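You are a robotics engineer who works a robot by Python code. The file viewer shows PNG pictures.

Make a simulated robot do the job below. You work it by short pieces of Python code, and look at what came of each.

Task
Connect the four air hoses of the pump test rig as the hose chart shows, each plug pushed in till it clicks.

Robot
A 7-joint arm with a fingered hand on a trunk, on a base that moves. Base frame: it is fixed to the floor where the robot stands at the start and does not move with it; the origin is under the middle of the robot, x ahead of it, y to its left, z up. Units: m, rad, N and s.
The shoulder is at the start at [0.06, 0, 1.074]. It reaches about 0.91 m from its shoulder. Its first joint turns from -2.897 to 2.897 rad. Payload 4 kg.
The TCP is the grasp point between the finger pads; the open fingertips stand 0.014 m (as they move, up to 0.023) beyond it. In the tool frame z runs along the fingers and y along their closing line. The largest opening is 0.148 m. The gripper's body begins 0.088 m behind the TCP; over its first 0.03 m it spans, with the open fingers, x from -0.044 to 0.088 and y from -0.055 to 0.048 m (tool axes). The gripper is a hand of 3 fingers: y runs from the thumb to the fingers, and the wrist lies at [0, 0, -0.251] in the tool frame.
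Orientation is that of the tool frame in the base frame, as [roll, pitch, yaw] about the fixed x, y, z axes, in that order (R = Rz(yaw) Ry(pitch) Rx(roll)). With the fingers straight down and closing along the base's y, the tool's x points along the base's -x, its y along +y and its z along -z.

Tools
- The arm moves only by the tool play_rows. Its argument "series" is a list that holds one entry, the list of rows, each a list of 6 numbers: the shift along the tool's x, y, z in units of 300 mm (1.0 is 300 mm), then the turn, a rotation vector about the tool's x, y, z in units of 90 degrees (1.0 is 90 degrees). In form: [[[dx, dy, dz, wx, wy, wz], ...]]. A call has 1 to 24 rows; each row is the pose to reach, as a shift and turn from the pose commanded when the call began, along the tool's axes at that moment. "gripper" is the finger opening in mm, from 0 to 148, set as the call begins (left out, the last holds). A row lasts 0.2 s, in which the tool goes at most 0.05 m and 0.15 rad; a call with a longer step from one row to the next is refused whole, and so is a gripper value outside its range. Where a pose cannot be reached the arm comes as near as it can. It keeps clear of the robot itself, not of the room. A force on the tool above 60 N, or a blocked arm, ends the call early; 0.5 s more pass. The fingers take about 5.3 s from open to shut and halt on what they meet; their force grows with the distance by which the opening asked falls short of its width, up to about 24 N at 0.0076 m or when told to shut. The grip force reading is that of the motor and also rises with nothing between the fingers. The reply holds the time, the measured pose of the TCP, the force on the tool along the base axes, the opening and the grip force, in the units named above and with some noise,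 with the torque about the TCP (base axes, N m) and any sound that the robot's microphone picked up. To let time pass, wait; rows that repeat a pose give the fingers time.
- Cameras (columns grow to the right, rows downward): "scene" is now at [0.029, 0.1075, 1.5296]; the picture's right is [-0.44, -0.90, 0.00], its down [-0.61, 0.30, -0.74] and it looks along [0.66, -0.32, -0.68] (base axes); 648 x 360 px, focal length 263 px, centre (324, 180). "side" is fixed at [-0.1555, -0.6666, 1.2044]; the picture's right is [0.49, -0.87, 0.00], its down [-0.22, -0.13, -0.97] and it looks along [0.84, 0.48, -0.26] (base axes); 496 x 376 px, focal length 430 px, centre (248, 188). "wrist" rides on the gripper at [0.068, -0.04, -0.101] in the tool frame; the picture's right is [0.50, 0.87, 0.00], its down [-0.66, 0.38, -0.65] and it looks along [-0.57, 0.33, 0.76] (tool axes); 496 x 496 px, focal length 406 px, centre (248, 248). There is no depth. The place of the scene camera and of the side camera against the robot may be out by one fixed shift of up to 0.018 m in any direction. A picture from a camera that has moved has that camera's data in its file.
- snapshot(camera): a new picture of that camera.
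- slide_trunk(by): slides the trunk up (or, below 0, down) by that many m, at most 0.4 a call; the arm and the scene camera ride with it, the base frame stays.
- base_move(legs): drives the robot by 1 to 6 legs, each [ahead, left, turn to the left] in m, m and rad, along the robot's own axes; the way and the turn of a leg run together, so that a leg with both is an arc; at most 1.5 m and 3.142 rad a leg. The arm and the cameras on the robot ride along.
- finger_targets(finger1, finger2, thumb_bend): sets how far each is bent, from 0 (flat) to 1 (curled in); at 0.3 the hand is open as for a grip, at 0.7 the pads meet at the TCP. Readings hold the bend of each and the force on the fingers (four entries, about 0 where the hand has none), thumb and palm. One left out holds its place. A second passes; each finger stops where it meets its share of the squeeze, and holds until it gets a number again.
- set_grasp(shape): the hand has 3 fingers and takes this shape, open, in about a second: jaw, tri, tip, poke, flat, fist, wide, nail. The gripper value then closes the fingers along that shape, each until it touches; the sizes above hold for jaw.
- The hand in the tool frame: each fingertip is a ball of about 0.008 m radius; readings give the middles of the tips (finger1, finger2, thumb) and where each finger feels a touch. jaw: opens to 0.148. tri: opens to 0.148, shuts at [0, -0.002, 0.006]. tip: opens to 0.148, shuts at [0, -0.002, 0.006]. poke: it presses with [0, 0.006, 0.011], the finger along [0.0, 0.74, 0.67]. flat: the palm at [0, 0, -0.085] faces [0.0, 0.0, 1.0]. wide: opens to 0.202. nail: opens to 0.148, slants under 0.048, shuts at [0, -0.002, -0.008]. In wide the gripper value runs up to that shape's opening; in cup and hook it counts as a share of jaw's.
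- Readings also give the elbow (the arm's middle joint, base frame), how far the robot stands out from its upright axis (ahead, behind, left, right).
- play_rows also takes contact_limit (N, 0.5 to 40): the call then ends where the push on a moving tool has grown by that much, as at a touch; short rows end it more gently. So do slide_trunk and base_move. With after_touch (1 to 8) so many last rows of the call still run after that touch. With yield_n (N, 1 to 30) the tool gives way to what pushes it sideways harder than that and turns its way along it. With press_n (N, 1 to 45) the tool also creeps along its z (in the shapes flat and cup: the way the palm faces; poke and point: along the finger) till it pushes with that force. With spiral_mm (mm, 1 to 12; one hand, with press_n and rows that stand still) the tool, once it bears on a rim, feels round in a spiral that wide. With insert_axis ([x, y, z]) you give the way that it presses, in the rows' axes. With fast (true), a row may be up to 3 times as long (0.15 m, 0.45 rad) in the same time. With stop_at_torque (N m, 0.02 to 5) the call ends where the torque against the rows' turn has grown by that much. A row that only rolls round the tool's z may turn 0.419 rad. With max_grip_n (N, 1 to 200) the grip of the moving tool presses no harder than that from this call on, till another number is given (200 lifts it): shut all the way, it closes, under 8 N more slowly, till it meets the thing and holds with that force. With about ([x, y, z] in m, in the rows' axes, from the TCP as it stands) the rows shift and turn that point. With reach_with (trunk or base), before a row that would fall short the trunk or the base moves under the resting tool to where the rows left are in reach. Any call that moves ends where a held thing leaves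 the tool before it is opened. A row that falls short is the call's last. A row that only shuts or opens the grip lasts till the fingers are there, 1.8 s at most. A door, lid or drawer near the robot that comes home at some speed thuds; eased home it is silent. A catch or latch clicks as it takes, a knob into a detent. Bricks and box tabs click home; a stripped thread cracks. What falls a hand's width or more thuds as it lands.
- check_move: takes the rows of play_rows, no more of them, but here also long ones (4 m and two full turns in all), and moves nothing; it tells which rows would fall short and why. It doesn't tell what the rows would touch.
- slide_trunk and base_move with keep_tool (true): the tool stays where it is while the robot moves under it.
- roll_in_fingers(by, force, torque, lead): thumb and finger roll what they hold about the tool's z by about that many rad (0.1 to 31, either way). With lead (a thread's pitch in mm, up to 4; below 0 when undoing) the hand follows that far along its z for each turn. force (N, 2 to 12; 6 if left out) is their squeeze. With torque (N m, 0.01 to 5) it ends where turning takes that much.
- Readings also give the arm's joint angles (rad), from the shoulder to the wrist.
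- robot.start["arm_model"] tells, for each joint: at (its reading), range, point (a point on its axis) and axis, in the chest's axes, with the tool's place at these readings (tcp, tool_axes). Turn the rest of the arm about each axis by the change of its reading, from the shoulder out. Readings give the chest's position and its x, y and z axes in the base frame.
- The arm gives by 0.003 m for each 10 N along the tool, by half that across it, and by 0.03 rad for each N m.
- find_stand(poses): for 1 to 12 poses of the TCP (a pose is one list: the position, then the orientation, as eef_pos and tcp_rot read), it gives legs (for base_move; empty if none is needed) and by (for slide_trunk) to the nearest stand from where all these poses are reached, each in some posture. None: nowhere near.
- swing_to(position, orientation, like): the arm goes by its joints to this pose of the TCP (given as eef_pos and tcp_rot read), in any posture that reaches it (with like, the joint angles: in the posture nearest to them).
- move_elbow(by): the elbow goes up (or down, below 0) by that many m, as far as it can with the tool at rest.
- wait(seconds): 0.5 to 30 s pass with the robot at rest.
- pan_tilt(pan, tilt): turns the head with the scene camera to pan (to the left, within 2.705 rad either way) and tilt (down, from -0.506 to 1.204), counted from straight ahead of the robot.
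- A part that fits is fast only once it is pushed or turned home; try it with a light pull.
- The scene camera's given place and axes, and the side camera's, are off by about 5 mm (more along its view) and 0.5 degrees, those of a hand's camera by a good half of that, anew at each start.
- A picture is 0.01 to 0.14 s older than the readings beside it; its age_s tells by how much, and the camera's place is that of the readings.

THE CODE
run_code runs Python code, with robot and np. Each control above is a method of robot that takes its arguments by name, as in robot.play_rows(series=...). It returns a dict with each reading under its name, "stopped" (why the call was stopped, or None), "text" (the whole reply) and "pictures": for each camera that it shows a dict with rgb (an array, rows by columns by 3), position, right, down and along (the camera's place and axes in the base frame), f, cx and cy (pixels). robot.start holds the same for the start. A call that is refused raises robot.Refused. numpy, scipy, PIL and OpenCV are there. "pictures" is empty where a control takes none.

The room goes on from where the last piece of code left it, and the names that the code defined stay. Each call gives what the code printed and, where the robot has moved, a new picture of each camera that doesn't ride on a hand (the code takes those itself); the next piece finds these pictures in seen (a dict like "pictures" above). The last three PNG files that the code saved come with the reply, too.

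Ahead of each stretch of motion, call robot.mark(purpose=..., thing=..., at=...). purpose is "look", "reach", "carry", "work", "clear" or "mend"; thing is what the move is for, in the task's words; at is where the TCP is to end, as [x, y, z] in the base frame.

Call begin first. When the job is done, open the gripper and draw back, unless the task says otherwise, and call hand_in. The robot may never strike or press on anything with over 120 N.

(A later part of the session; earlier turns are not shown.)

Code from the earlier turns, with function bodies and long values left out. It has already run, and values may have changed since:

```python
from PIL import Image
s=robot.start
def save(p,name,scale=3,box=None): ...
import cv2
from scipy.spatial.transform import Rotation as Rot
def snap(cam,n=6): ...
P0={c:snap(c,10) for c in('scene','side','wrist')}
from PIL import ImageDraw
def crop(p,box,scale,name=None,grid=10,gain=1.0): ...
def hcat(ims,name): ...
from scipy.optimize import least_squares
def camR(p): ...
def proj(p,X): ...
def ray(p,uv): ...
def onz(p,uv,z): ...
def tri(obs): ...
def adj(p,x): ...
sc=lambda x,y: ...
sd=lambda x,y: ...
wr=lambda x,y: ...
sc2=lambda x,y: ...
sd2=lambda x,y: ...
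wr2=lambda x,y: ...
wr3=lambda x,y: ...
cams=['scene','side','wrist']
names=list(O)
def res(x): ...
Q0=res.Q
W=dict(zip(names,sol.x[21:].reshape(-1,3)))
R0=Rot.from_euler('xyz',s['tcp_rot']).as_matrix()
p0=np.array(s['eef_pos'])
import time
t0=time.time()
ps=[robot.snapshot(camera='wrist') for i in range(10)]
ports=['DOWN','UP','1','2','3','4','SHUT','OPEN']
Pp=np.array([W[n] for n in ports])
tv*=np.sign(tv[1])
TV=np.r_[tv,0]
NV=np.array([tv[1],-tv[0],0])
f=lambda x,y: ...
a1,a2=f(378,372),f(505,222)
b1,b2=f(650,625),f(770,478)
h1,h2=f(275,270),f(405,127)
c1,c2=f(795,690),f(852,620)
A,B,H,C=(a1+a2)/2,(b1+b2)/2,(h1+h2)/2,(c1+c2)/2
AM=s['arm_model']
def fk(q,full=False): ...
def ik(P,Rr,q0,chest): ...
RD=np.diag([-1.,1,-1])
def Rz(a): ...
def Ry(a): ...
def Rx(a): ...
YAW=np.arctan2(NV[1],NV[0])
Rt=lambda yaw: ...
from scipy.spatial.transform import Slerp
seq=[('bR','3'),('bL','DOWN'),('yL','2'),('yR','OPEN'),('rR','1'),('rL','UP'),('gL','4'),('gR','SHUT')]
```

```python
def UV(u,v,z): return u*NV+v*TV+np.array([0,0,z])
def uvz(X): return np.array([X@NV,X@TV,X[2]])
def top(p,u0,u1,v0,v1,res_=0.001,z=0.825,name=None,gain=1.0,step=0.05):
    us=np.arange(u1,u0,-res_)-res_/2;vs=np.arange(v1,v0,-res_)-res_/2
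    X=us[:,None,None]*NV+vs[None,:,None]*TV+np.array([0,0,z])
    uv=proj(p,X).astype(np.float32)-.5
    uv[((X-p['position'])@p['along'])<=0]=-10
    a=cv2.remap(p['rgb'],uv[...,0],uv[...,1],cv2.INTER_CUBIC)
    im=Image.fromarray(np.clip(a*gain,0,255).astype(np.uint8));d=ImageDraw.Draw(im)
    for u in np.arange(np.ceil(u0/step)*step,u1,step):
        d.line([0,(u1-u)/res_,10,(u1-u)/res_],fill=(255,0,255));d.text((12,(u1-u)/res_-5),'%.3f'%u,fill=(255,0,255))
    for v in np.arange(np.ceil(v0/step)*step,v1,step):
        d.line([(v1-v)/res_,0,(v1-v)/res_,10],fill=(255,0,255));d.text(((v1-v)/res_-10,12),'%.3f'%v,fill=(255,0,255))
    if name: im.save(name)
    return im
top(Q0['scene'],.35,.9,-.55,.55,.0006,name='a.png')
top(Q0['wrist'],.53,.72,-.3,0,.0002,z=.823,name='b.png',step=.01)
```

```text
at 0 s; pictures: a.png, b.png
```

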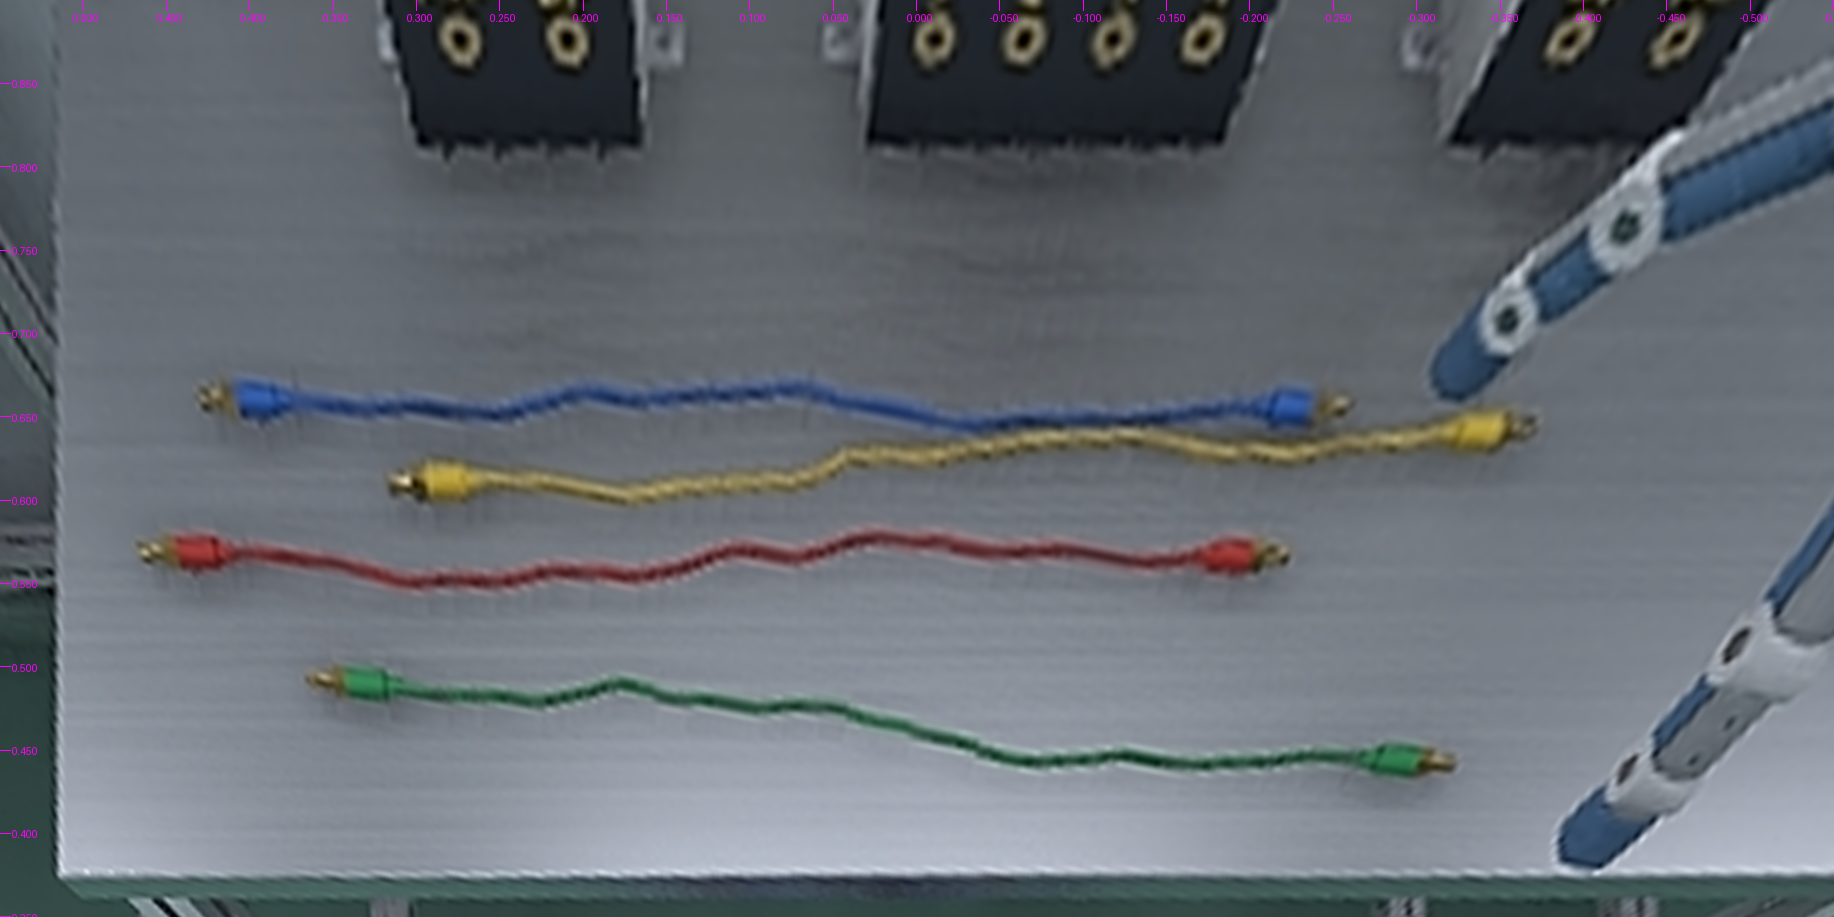

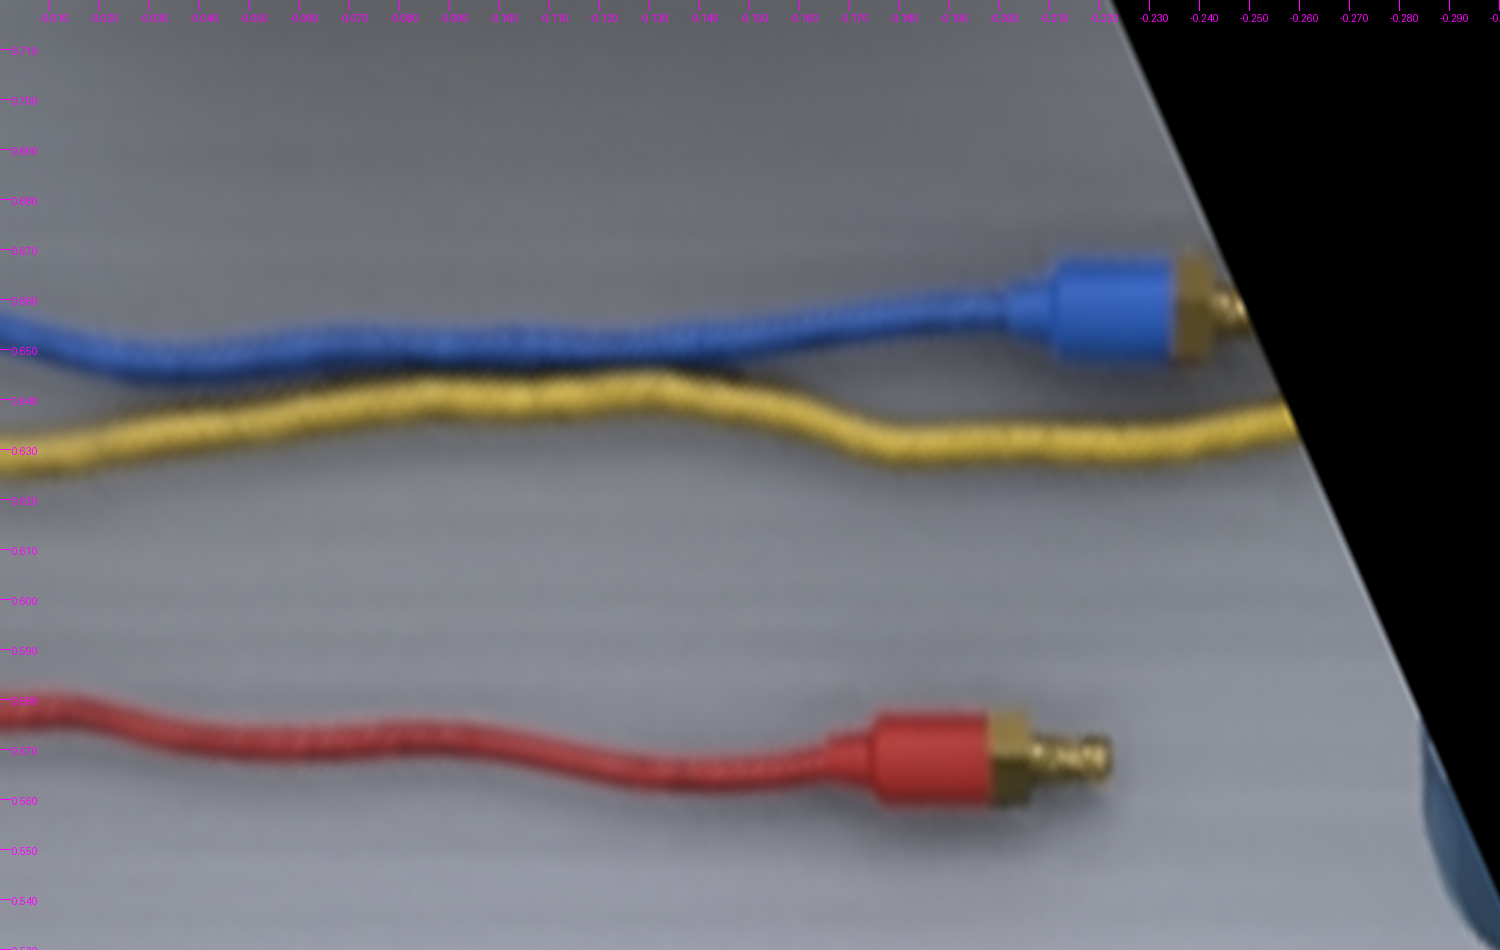

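```python
LOG=[]
class S: pass
def meas(r): return np.array(r['eef_pos']),Rot.from_euler('xyz',r['tcp_rot']).as_matrix()
def show(r,full=False):
    S.r=r;LOG.append(r)
    if full: print(r['text']);return
    P,R_=meas(r)
    keys=('time','eef_pos','tcp_rot','force','moment','grip_width','grip_force','shape','bend','finger forces','fingertips','joint angles','elbow','trunk travel','robot x','stands out','chest','head pan')
    extra=[l for l in r['text'].split('\n') if not l.startswith(keys)]
    print('t',r['time'],'uvz',uvz(P),'F(uvz)',uvz(np.array(r['force'])).round(1),'M',r['moment'],'stopped',r['stopped'],extra)
    print('   w',r['grip_width'],'gf',r['grip_force'],'bend',r['bend'],'ff',r['finger forces'],'tips',r['fingertips'],'q',r['joint angles'])
    if hasattr(S,'P'): print('   err mm',(uvz(P-S.P)*1000).round(1),'deg',np.degrees(uvz(Rot.from_matrix(R_@S.R.T).as_rotvec())).round(2))
robot.mark(purpose='reach',thing='blue hose, left plug',at=[0.291,-0.335,1.194])
r=robot.base_move(legs=[[0.062,-0.107,0]])
show(r,True)
P1={c:snap(c,6) for c in cams}
save(P1['wrist'],'a.png',2)
```

```text
time: 1.4
eef_pos: [0.2905, -0.3366, 1.1928]
tcp_rot: [-3.141, 0.0, 3.141]
force: [-0.5, -0.3, 0.2]
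moment: [0.02, 0.0, -0.02]
grip_width: 0.1478
grip_force: 0.0
shape: jaw
bend: [0.3, 0.3, 0.3]
finger forces: [0.0, 0.0, 0.0, 0.1, 0.1, 0.0]
fingertips: [[0.071, 0.0415, 0.006], [-0.0707, 0.0408, 0.0064], [-0.0013, -0.0825, 0.0058]]
joint angles: [-0.278, -0.415, -0.834, 1.799, -0.305, 1.628, -2.101]
elbow: [0.0208, -0.163, 1.3925]
trunk travel left (down, up): [-0.509, 0.081]
robot x, y, heading: [0.0612, -0.1033, 0.0]
stands out: [0.312, 0.342, 0.315, 0.321]
chest position: [0.0618, -0.108, 1.0732]
chest axes: [[1.0, 0.0, -0.0003], [0.0, 1.0, 0.0006], [0.0003, -0.0006, 1.0]]
head pan, tilt: [-0.454, 0.744]
at 1 s; pictures: scene, side, a.png
```

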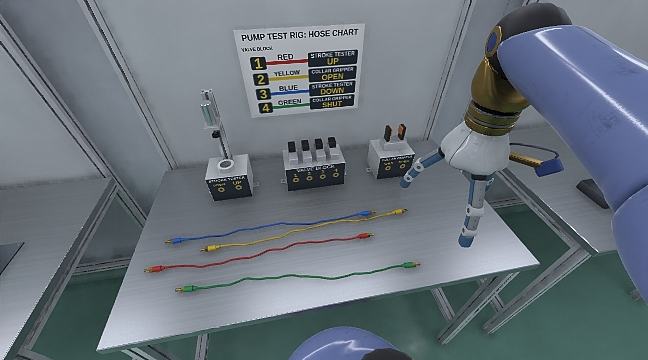

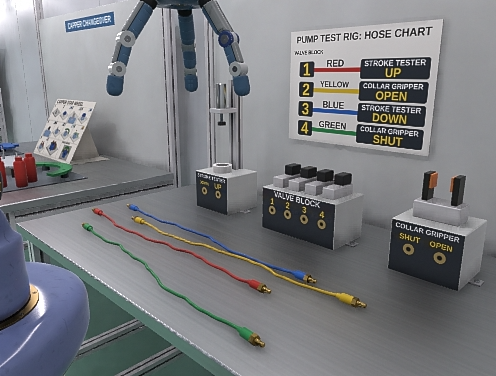

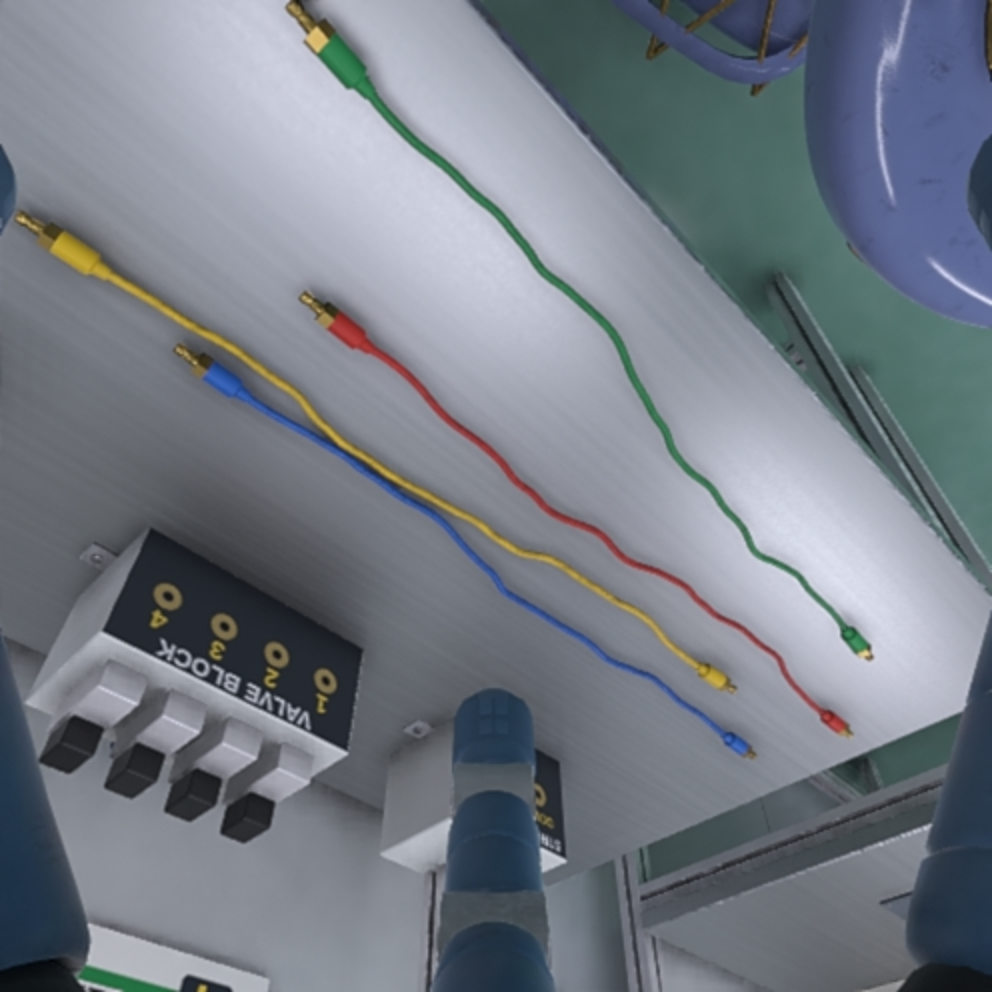

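```python
robot.mark(purpose='reach',thing='blue hose, left plug',at=(W['bL']+[0,0,.01]).tolist())
r=robot.finger_targets(finger1=0.685,finger2=0.685,thumb_bend=0.55)
show(r,True)
time.sleep(3)
P2={c:snap(c,6) for c in cams}
crop(P2['side'],(90,0,240,110),10,'a.png',gain=1.2)
crop(P2['scene'],(400,110,580,260),8,'b.png',gain=1.2)
save(P2['wrist'],'c.png',2)
```

```text
time: 2.7
eef_pos: [0.2922, -0.3342, 1.1946]
tcp_rot: [-3.141, 0.0, 3.141]
force: [0.1, -1.2, 0.2]
mean force: [-0.29, -0.01, 0.06]
moment: [-0.01, 0.02, -0.01]
grip_width: 0.0486
grip_force: 0.2
shape: fingers
bend: [0.58, 0.58, 0.55]
finger forces: [0.0, 0.1, 0.0, 0.0, 0.0, 0.0]
fingertips: [[0.0232, 0.0135, 0.0091], [-0.0239, 0.0136, 0.0095], [-0.0002, -0.0449, 0.0105]]
joint angles: [-0.278, -0.415, -0.834, 1.799, -0.305, 1.628, -2.101]
elbow: [0.0199, -0.1639, 1.3878]
trunk travel left (down, up): [-0.509, 0.081]
robot x, y, heading: [0.0609, -0.1028, 0.0]
stands out: [0.288, 0.342, 0.315, 0.316]
chest position: [0.0613, -0.1065, 1.0728]
chest axes: [[1.0, 0.0, 0.0], [0.0, 1.0, 0.0], [0.0, 0.0, 1.0]]
head pan, tilt: [-0.454, 0.744]
at 3 s; pictures: scene, side, a.png, b.png, c.png
```

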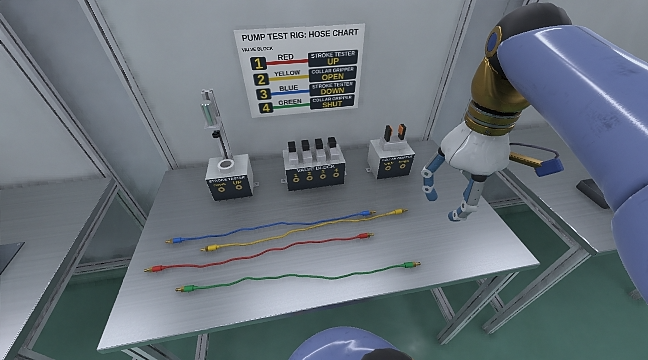

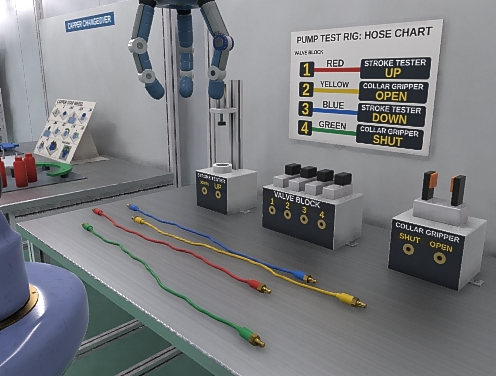

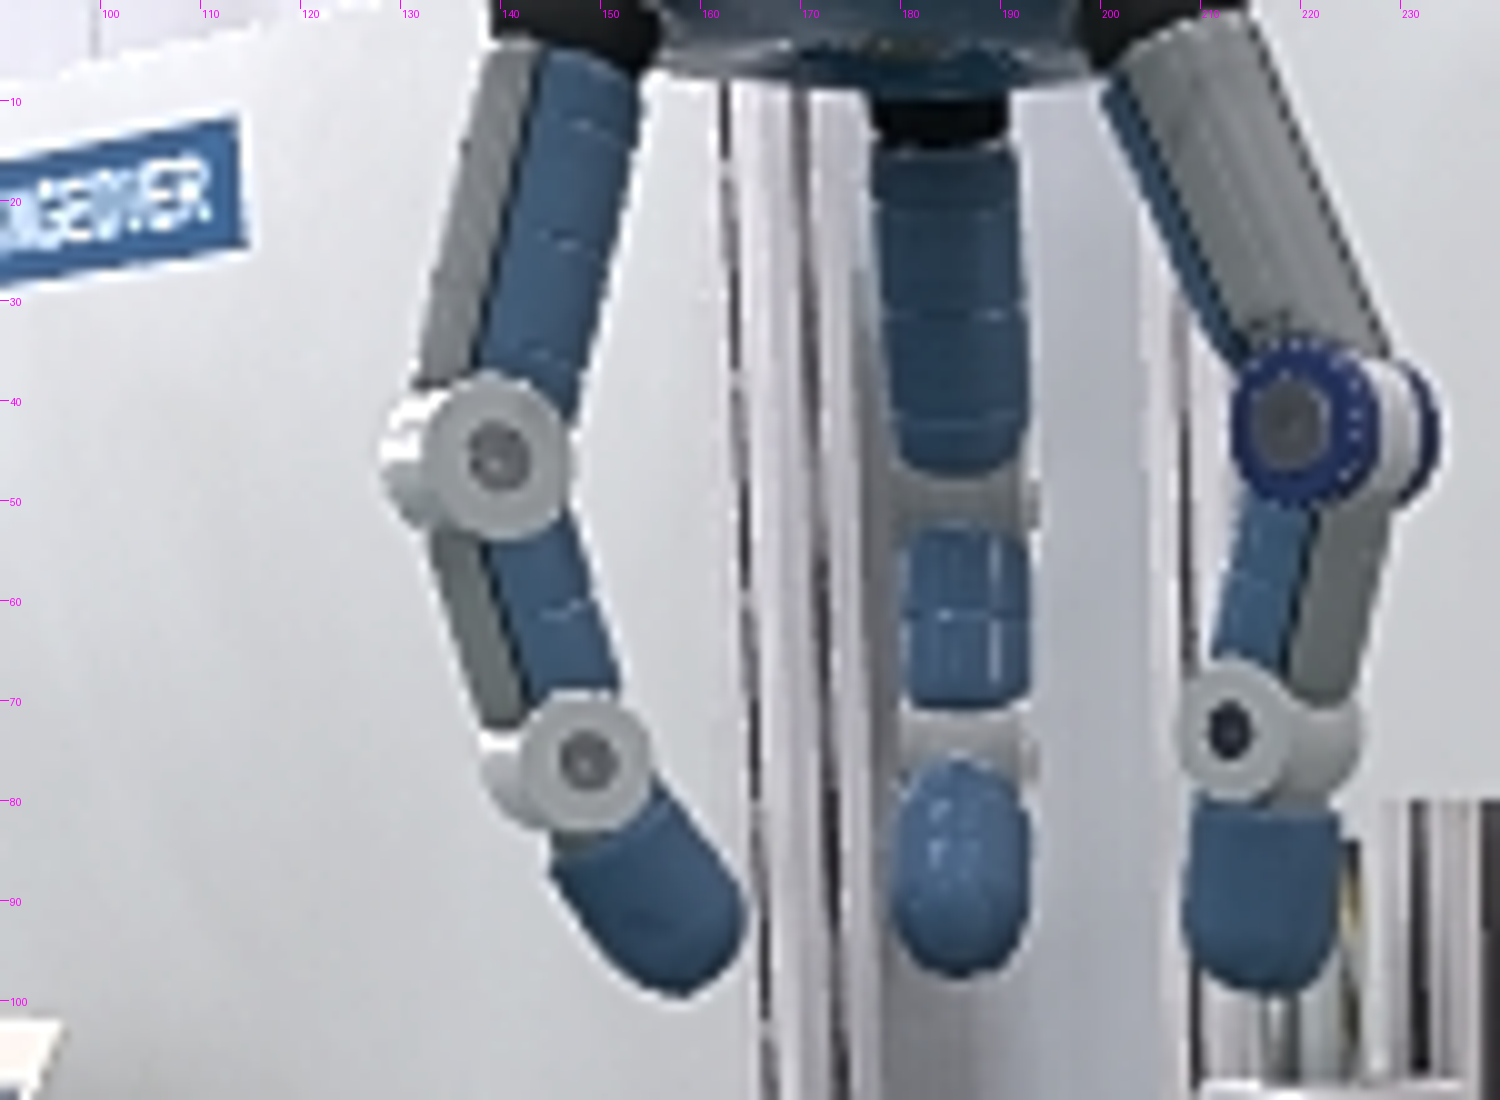

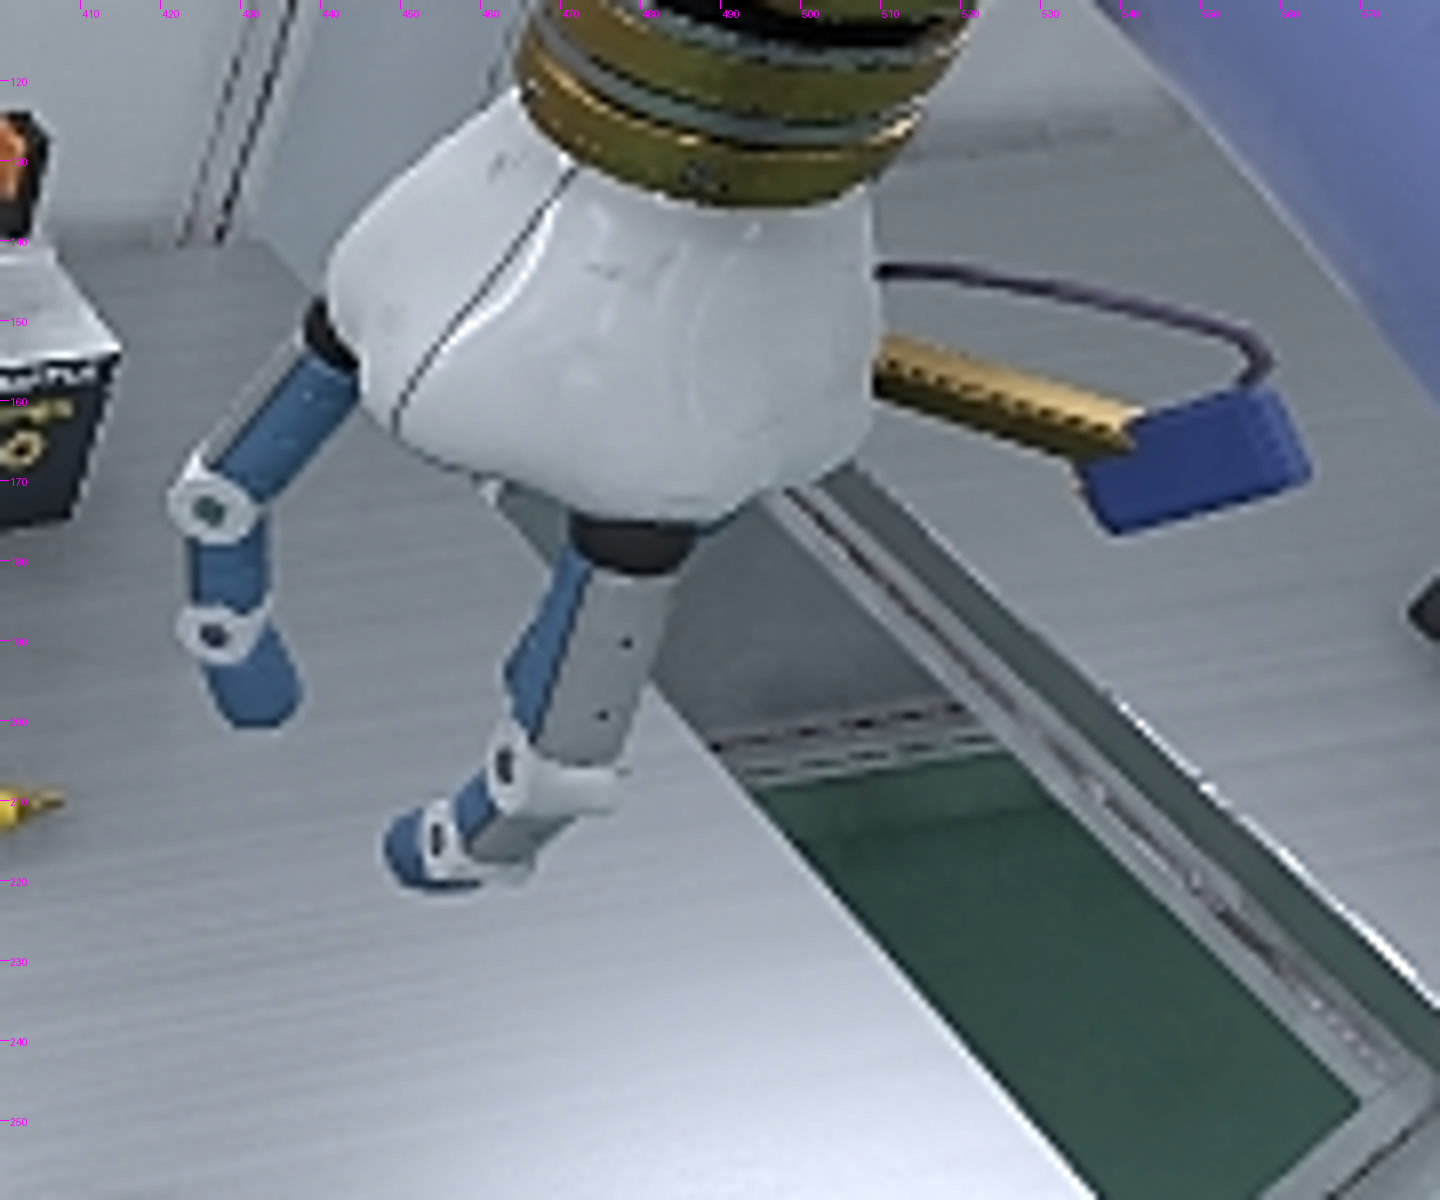

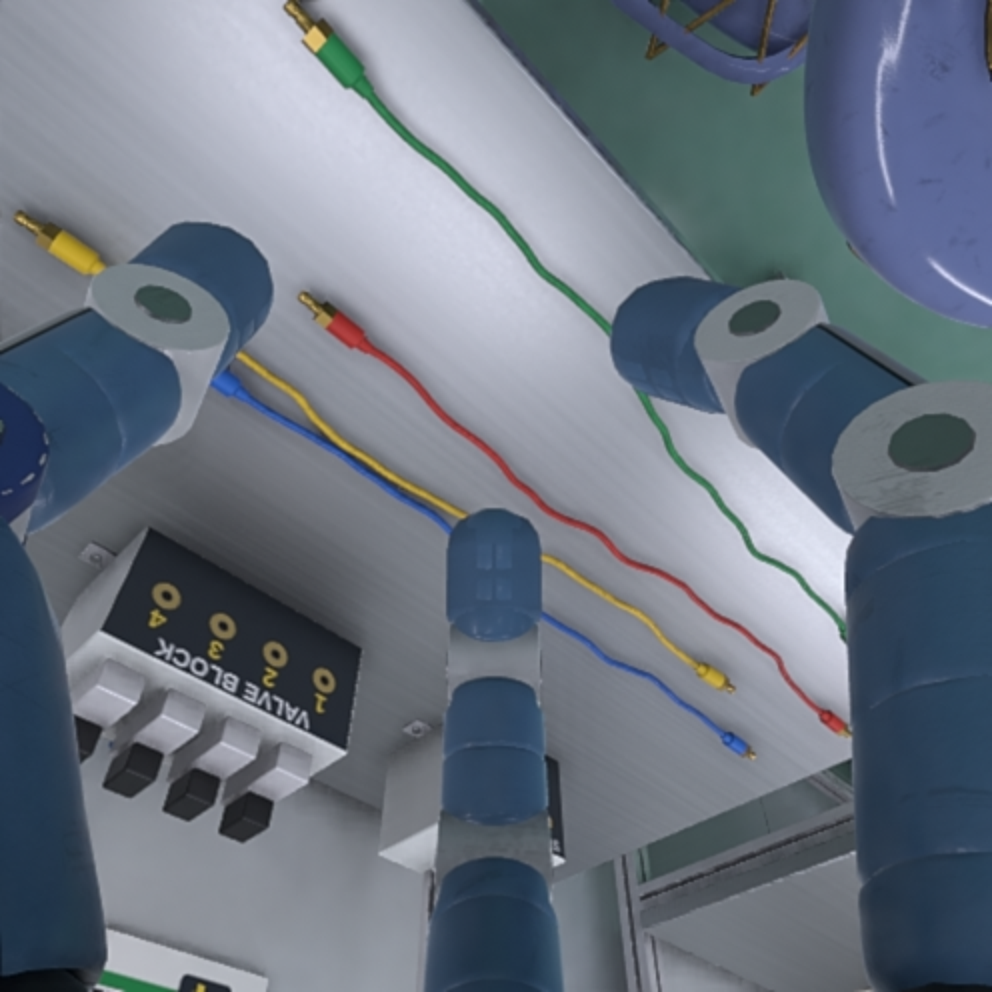

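```python
zr=np.poly1d(np.polyfit([.082,.045,.027,.008],[.006,.0105,.0093,.006],2))
E1=np.array([.866,.5,0]);E2=np.array([-.866,.5,0]);ET=np.array([0,-1.,0]);EZ=np.array([0,0,1.])
def tip(E,r_): return E*r_+EZ*zr(r_)
def design(e,r1,r2,xr=-0.028,zt=0.001,D=0.016):
    def rr(x):
        R_=Rot.from_rotvec(x[3:6]).as_matrix()@Ry(-.5)@RD;P=x[:3]
        a,b,c=[P+R_@t for t in(tip(E1,r1),tip(E2,r2),tip(ET,x[6]))]
        rr.o=(P,R_,a,b,c)
        return np.r_[a-[xr,D,0],b[1:]-[D*np.cos(e),D*np.sin(e)],c-[(a[0]+b[0])/2,-np.sqrt(D*D-zt*zt),zt]]*1000
    so=least_squares(rr,[-.02,0,0,0,0,0,.026]);rr(so.x);return rr.o+(so.x[6],)
for r1,r2 in((.0095,.0095),(.012,.007),(.007,.012),(.016,.002),(.012,.012)):
  for e in(20,30,40,50):
    P,R_,a,b,c,rt=design(np.radians(e),r1,r2)
    def ext(r_,z_,rad):
        C=P+R_@(E2*r_+EZ*z_);ax=R_@np.cross(E2,EZ)
        return round((C[0]+abs(ax[0])*.009+rad*np.sqrt(1-ax[0]**2))*1000,1),round((C[0]+rad)*1000,1)
    print(r1,r2,e,'ypr',Rot.from_matrix(R_@RD.T).as_euler('ZYX',degrees=True).round(1),'rt',round(rt,4),'f2x',round(b[0],4),'DIP',ext(r2*.82+.018,-.009,.008),'PIP',ext(r2*.35+.0405,-.041,.0095),'cam',P+R_@[.068,-.04,-.101])
```

```text
0.0095 0.0095 20 ypr [ -1.4 -19.5  -2. ] rt 0.0266 f2x -0.0125 DIP (np.float64(7.1), np.float64(4.0)) PIP (np.float64(12.8), np.float64(9.9)) cam [-0.1217 -0.023   0.0826]
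0.0095 0.0095 30 ypr [ -3.9 -29.6   1.4] rt 0.0261 f2x -0.0137 DIP (np.float64(2.3), np.float64(-0.6)) PIP (np.float64(1.9), np.float64(-0.8)) cam [-0.1354 -0.0248  0.0629]
0.0095 0.0095 40 ypr [ -8.2 -39.9   6.1] rt 0.0255 f2x -0.0155 DIP (np.float64(-3.7), np.float64(-6.1)) PIP (np.float64(-10.4), np.float64(-12.8)) cam [-0.1461 -0.0244  0.0398]
0.0095 0.0095 50 ypr [-16.  -51.   13.7] rt 0.0247 f2x -0.0181 DIP (np.float64(-11.1), np.float64(-12.9)) PIP (np.float64(-24.7), np.float64(-26.5)) cam [-0.1531 -0.0213  0.0125]
0.012 0.007 20 ypr [ -3.6 -14.6  -1.8] rt 0.0266 f2x -0.0126 DIP (np.float64(9.4), np.float64(6.3)) PIP (np.float64(19.5), np.float64(16.6)) cam [-0.1138 -0.0199  0.0912]
0.012 0.007 30 ypr [ -5.9 -24.6   1.7] rt 0.0261 f2x -0.0138 DIP (np.float64(4.7), np.float64(1.9)) PIP (np.float64(8.7), np.float64(6.0)) cam [-0.1292 -0.0221  0.0728]
0.012 0.007 40 ypr [ -9.8 -35.    6.4] rt 0.0254 f2x -0.0157 DIP (np.float64(-1.2), np.float64(-3.6)) PIP (np.float64(-3.9), np.float64(-6.2)) cam [-0.142  -0.0224  0.0506]
0.012 0.007 50 ypr [-16.9 -46.2  13.7] rt 0.0246 f2x -0.0183 DIP (np.float64(-8.7), np.float64(-10.6)) PIP (np.float64(-18.8), np.float64(-20.6)) cam [-0.1514 -0.0199  0.0234]
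0.007 0.012 20 ypr [  0.9 -24.6  -2.9] rt 0.0266 f2x -0.0125 DIP (np.float64(4.5), np.float64(1.3)) PIP (np.float64(5.9), np.float64(2.8)) cam [-0.129  -0.0254  0.0731]
0.007 0.012 30 ypr [ -1.8 -34.8   0.4] rt 0.0262 f2x -0.0138 DIP (np.float64(-0.5), np.float64(-3.3)) PIP (np.float64(-5.1), np.float64(-7.8)) cam [-0.1409 -0.0267  0.0522]
0.007 0.012 40 ypr [ -6.6 -45.3   5.1] rt 0.0255 f2x -0.0155 DIP (np.float64(-6.5), np.float64(-8.9)) PIP (np.float64(-17.2), np.float64(-19.5)) cam [-0.1497 -0.0256  0.0282]
0.007 0.012 50 ypr [-15.5 -56.4  13.3] rt 0.0247 f2x -0.0181 DIP (np.float64(-13.9), np.float64(-15.6)) PIP (np.float64(-31.0), np.float64(-32.6)) cam [-0.1542 -0.0216  0.0003]
0.016 0.002 20 ypr [-8.  -5.2 -3.7] rt 0.0267 f2x -0.0139 DIP (np.float64(12.1), np.float64(9.4)) PIP (np.float64(30.9), np.float64(28.2)) cam [-0.0971 -0.0116  0.106 ]
0.016 0.002 30 ypr [ -9.8 -16.    0.4] rt 0.0262 f2x -0.0153 DIP (np.float64(7.5), np.float64(5.0)) PIP (np.float64(19.7), np.float64(17.2)) cam [-0.117  -0.0143  0.0891]
0.016 0.002 40 ypr [-13.4 -27.7   5.6] rt 0.0255 f2x -0.0174 DIP (np.float64(1.1), np.float64(-1.0)) PIP (np.float64(5.6), np.float64(3.5)) cam [-0.135  -0.0151  0.0663]
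0.016 0.002 50 ypr [-20.9 -41.5  14.1] rt 0.0246 f2x -0.0207 DIP (np.float64(-8.0), np.float64(-9.5)) PIP (np.float64(-13.4), np.float64(-14.9)) cam [-0.15   -0.0128  0.0342]
0.012 0.012 20 ypr [ -1.2 -15.4  -0.8] rt 0.0254 f2x -0.008 DIP (np.float64(12.5), np.float64(9.3)) PIP (np.float64(19.7), np.float64(16.6)) cam [-0.1132 -0.027   0.0894]
0.012 0.012 30 ypr [ -3.2 -23.    2.3] rt 0.025 f2x -0.0089 DIP (np.float64(8.9), np.float64(5.8)) PIP (np.float64(11.5), np.float64(8.5)) cam [-0.125  -0.0296  0.0751]
0.012 0.012 40 ypr [ -6.2 -30.5   6.1] rt 0.0243 f2x -0.0102 DIP (np.float64(4.7), np.float64(1.8)) PIP (np.float64(2.6), np.float64(-0.1)) cam [-0.1352 -0.0308  0.059 ]
0.012 0.012 50 ypr [-10.7 -37.8  11. ] rt 0.0235 f2x -0.0119 DIP (np.float64(-0.1), np.float64(-2.7)) PIP (np.float64(-6.9), np.float64(-9.3)) cam [-0.1435 -0.0303  0.0414]
at 3 s; pictures: none, as the robot has not moved
```

```python
from scipy.interpolate import make_interp_spline, BSpline
S.P=np.mean([LOG[0]['eef_pos'],LOG[1]['eef_pos'],np.array(AM['tcp'])+[0.0616,-0.1072,1.073]],0);S.R=RD.copy()
def rows_of(poses):
    return [list(map(float,np.r_[S.R.T@(P-S.P)/.3,Rot.from_matrix(S.R.T@R_).as_rotvec()/(np.pi/2)])) for P,R_ in poses]
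def path(Pend,Rend,via=(),rot=(0,1),vmax=.04,wmax=.13,nmin=2,ease=.2):
    """smooth B-spline from the commanded pose over control points; the turn runs between the shares rot of the way"""
    C=np.array([S.P,*via,Pend]);k=min(2,len(C)-1);n=len(C)
    sp=BSpline(np.r_[np.zeros(k),np.linspace(0,1,n-k+1),np.ones(k)],C,k)
    X=sp(np.linspace(0,1,600));L=np.r_[0,np.cumsum(np.linalg.norm(np.diff(X,axis=0),axis=1))]
    fr=L/L[-1] if L[-1]>1e-6 else np.linspace(0,1,600)
    a=np.clip((fr-rot[0])/(rot[1]-rot[0]),0,1);a=.6*a+.4*a*a*(3-2*a)
    rv=Rot.from_matrix(Rend@S.R.T).as_rotvec()
    c=np.r_[0,np.cumsum((( np.diff(L)/vmax)**4+(np.diff(a)*np.linalg.norm(rv)/wmax)**4)**.25+1e-12)]
    N=max(nmin,int(np.ceil(c[-1]/(1-ease))))
    if N>24: N=24;ease=1-c[-1]/24;assert ease>0.02,('too long',c[-1])
    tt=np.linspace(0,1,1001);v=np.minimum(1,np.minimum(tt,1-tt)/ease);ss=np.cumsum(v);ss/=ss[-1]
    ci=np.interp(np.arange(1,N+1)/N,tt,ss)*c[-1]
    return [(np.array([np.interp(x,c,X[:,j]) for j in range(3)]),Rot.from_rotvec(rv*np.interp(x,c,a)).as_matrix()@S.R) for x in ci]
CAL=[]
def play(poses,check=False,**kw):
    rows=rows_of(poses)
    if check:
        print(robot.check_move(series=[rows])['text']);return
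    r=robot.play_rows(series=[rows],**kw)
    S.P,S.R=poses[-1][0].copy(),poses[-1][1].copy()
    show(r)
    if r['stopped'] is None and not any(k in kw for k in('press_n','yield_n')): CAL.append((S.P.copy(),S.R.copy(),r))
    return r
GP,GR,ga,gb,gc,grt=design(np.radians(37),.0095,.0095)
def plugpose(n):
    d=W[n+'_tip']-W[n];yaw=np.arctan2(d[1],d[0]);X=W[n]+Rz(yaw)@[.019,0,0];X[2]=.828;return X,yaw
X,yaw=plugpose('bL');print(uvz(X),np.degrees(yaw-YAW))
Pg,Rg=X+Rz(yaw)@GP,Rz(yaw)@GR
pp=path(Pg+[0,0,.05],Rg,via=[UV(.62,.2,1.03)],rot=(0,.92),vmax=.045)
print(len(pp));play(pp,check=True)
```

```text
[0.6573 0.412  0.828 ] 86.67418234878824
23
every row is in reach
fingertips at the last pose, as now bent (base frame): [[0.706, 0.196, 0.868], [0.722, 0.231, 0.896], [0.769, 0.191, 0.877]]
at 3 s; pictures: scene, side
```

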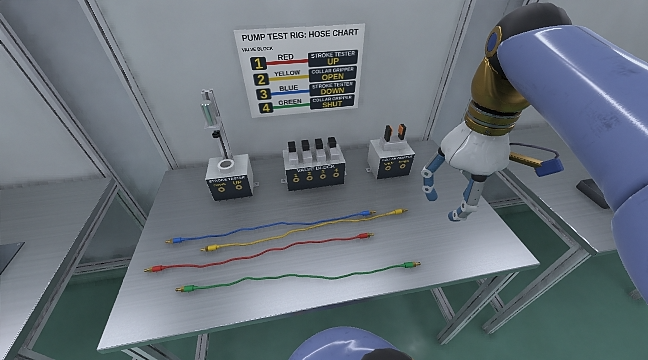

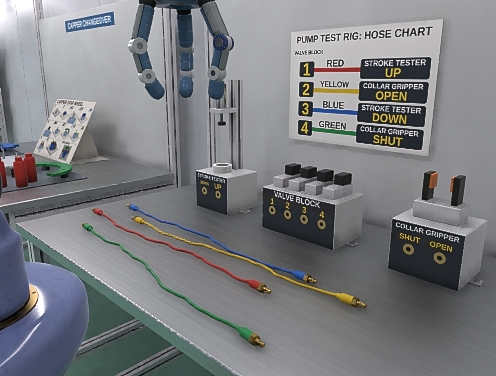

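```python
robot.mark(purpose='reach',thing='blue hose, left plug',at=Pg.tolist())
r=play(pp)
P3={c:snap(c,5) for c in cams}; V3=(S.P.copy(),S.R.copy(),r)
save(P3['wrist'],'c.png',2.5)
```

```text
t 8.4 uvz [0.6466 0.3874 0.8875] F(uvz) [ 0.6  0.8 -0.1] M [-0.02, -0.01, -0.02] stopped None ["joints allow a turn about the tool's z of: [6.109, -1.047]"]
   w 0.0282 gf 0.1 bend [0.68, 0.68, 0.55] ff [0.0, 0.1, 0.0, 0.1, 0.0, 0.0] tips [[0.0102, 0.0058, 0.0064], [-0.0095, 0.0054, 0.0067], [0.0002, -0.0359, 0.0063]] q [-0.14, 0.962, 0.267, 1.223, 0.518, 0.675, -2.833]
   err mm [ 0.3  0.4 -0.2] deg [-0.09  0.06  0.03]
at 8 s; pictures: scene, side, c.png
```

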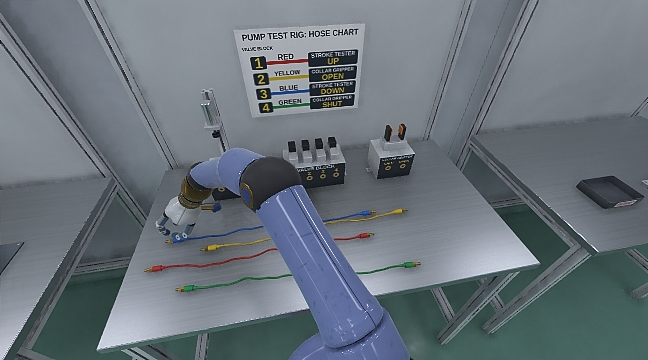

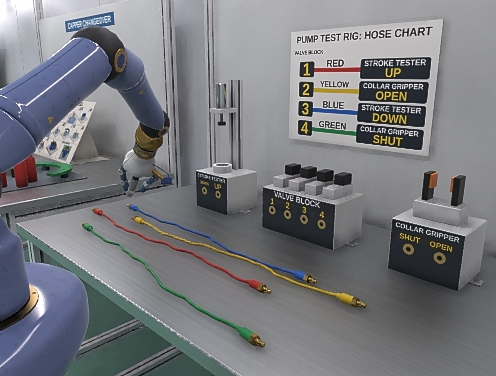

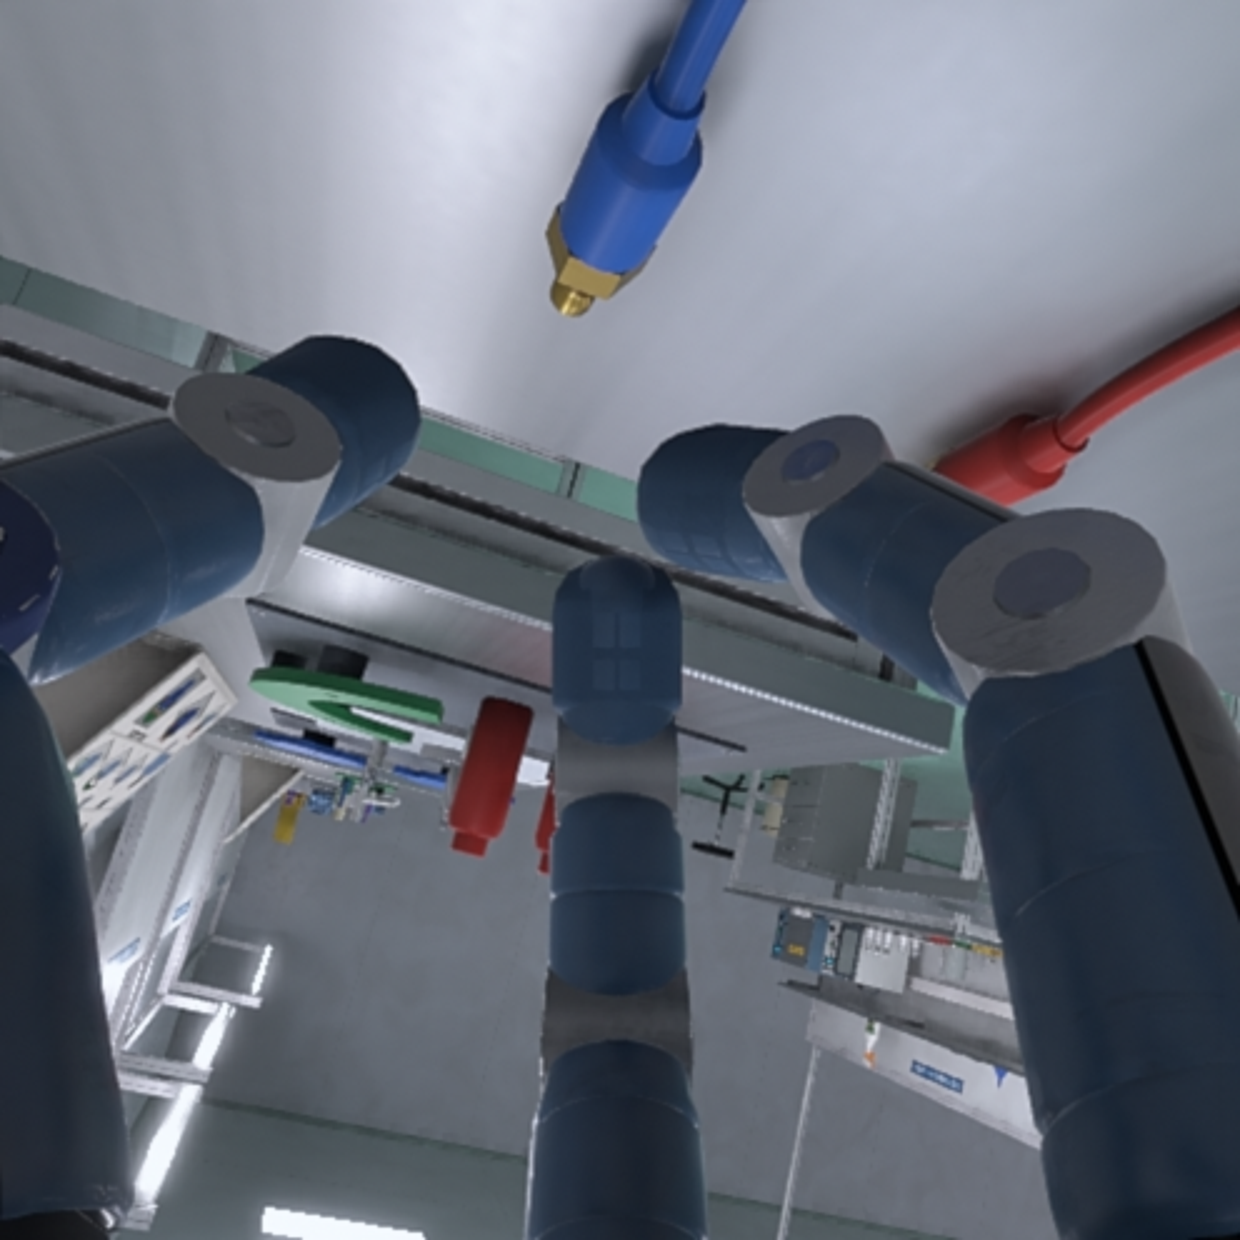

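```python
def mount(pic,r):
    P,R_=meas(r);return R_.T@(pic['position']-P),R_.T@camR(pic)
ms=[mount(s['pictures']['wrist'],s),mount(P1['wrist'],LOG[0]),mount(P2['wrist'],LOG[1]),mount(P3['wrist'],V3[2])]
for m in ms: print(m[0],Rot.from_matrix(m[1]).as_rotvec())
print(V3[2]['pictures'].keys())
MP=np.array([.0685,-.0395,-.101]);MR=Rot.from_matrix([m[1] for m in ms]).mean().as_matrix();print(MR)
DM=np.zeros(6)
def wcam(pic,P,R_,dm=None):
    dm=DM if dm is None else dm
    q=dict(pic);q['position']=P+R_@(MP+dm[:3]);q['right'],q['down'],q['along']=(R_@Rot.from_rotvec(dm[3:6]).as_matrix()@MR).T;return q
def circ(C,ax,rad,n=48):
    ax=np.asarray(ax,float)/np.linalg.norm(ax);a=np.cross(ax,[0.1,0.2,1]);a/=np.linalg.norm(a);b=np.cross(ax,a);t=np.linspace(0,2*np.pi,n+1)
    return C+rad*(np.cos(t)[:,None]*a+np.sin(t)[:,None]*b)
def draw(im,p,box,sc_,curves,col=(255,255,0)):
    d=ImageDraw.Draw(im)
    for c in curves:
        uv=(proj(p,c)-box[:2])*sc_;d.line([tuple(x) for x in uv],fill=col)
    return im
PROF=[(.016,.003),(.0145,.00375),(0,.008),(-.008,.008),(-.030,.008),(-.040,.004)]
def plugcurves(X,d): return [circ(X+d*x,d,r_) for x,r_ in PROF]
def ball(p,C,rad=.008): return circ(C,C-p['position'],rad)
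w3=wcam(P3['wrist'],*V3[:2])
box=(200,0,320,140);im=crop(w3,box,8,gain=1.2);draw(im,w3,box,8,plugcurves(X,Rz(yaw)[:,0]))
hcat([crop(w3,box,8,gain=1.2),im],'a.png')
box=(50,110,380,320);im=crop(w3,box,5,gain=1.6);draw(im,w3,box,5,[ball(w3,S.P+S.R@(E*r_+EZ*.006)) for E,r_ in((E1,.0108),(E2,.0108),(ET,.03575))]);im.save('b.png')
```

```text
[ 0.0675 -0.0399 -0.1004] [-0.6454 -0.3712  1.002 ]
[ 0.0672 -0.0401 -0.101 ] [-0.6468 -0.3711  1.0009]
[ 0.0699 -0.0418 -0.0998] [-0.6446 -0.3708  1.0005]
[ 0.0698 -0.0404 -0.1006] [-0.6449 -0.3744  1.0022]
dict_keys([])
[[ 0.4998 -0.6557 -0.5659]
 [ 0.8661  0.3778  0.3272]
 [-0.0008 -0.6537  0.7568]]
at 8 s; pictures: a.png, b.png
```

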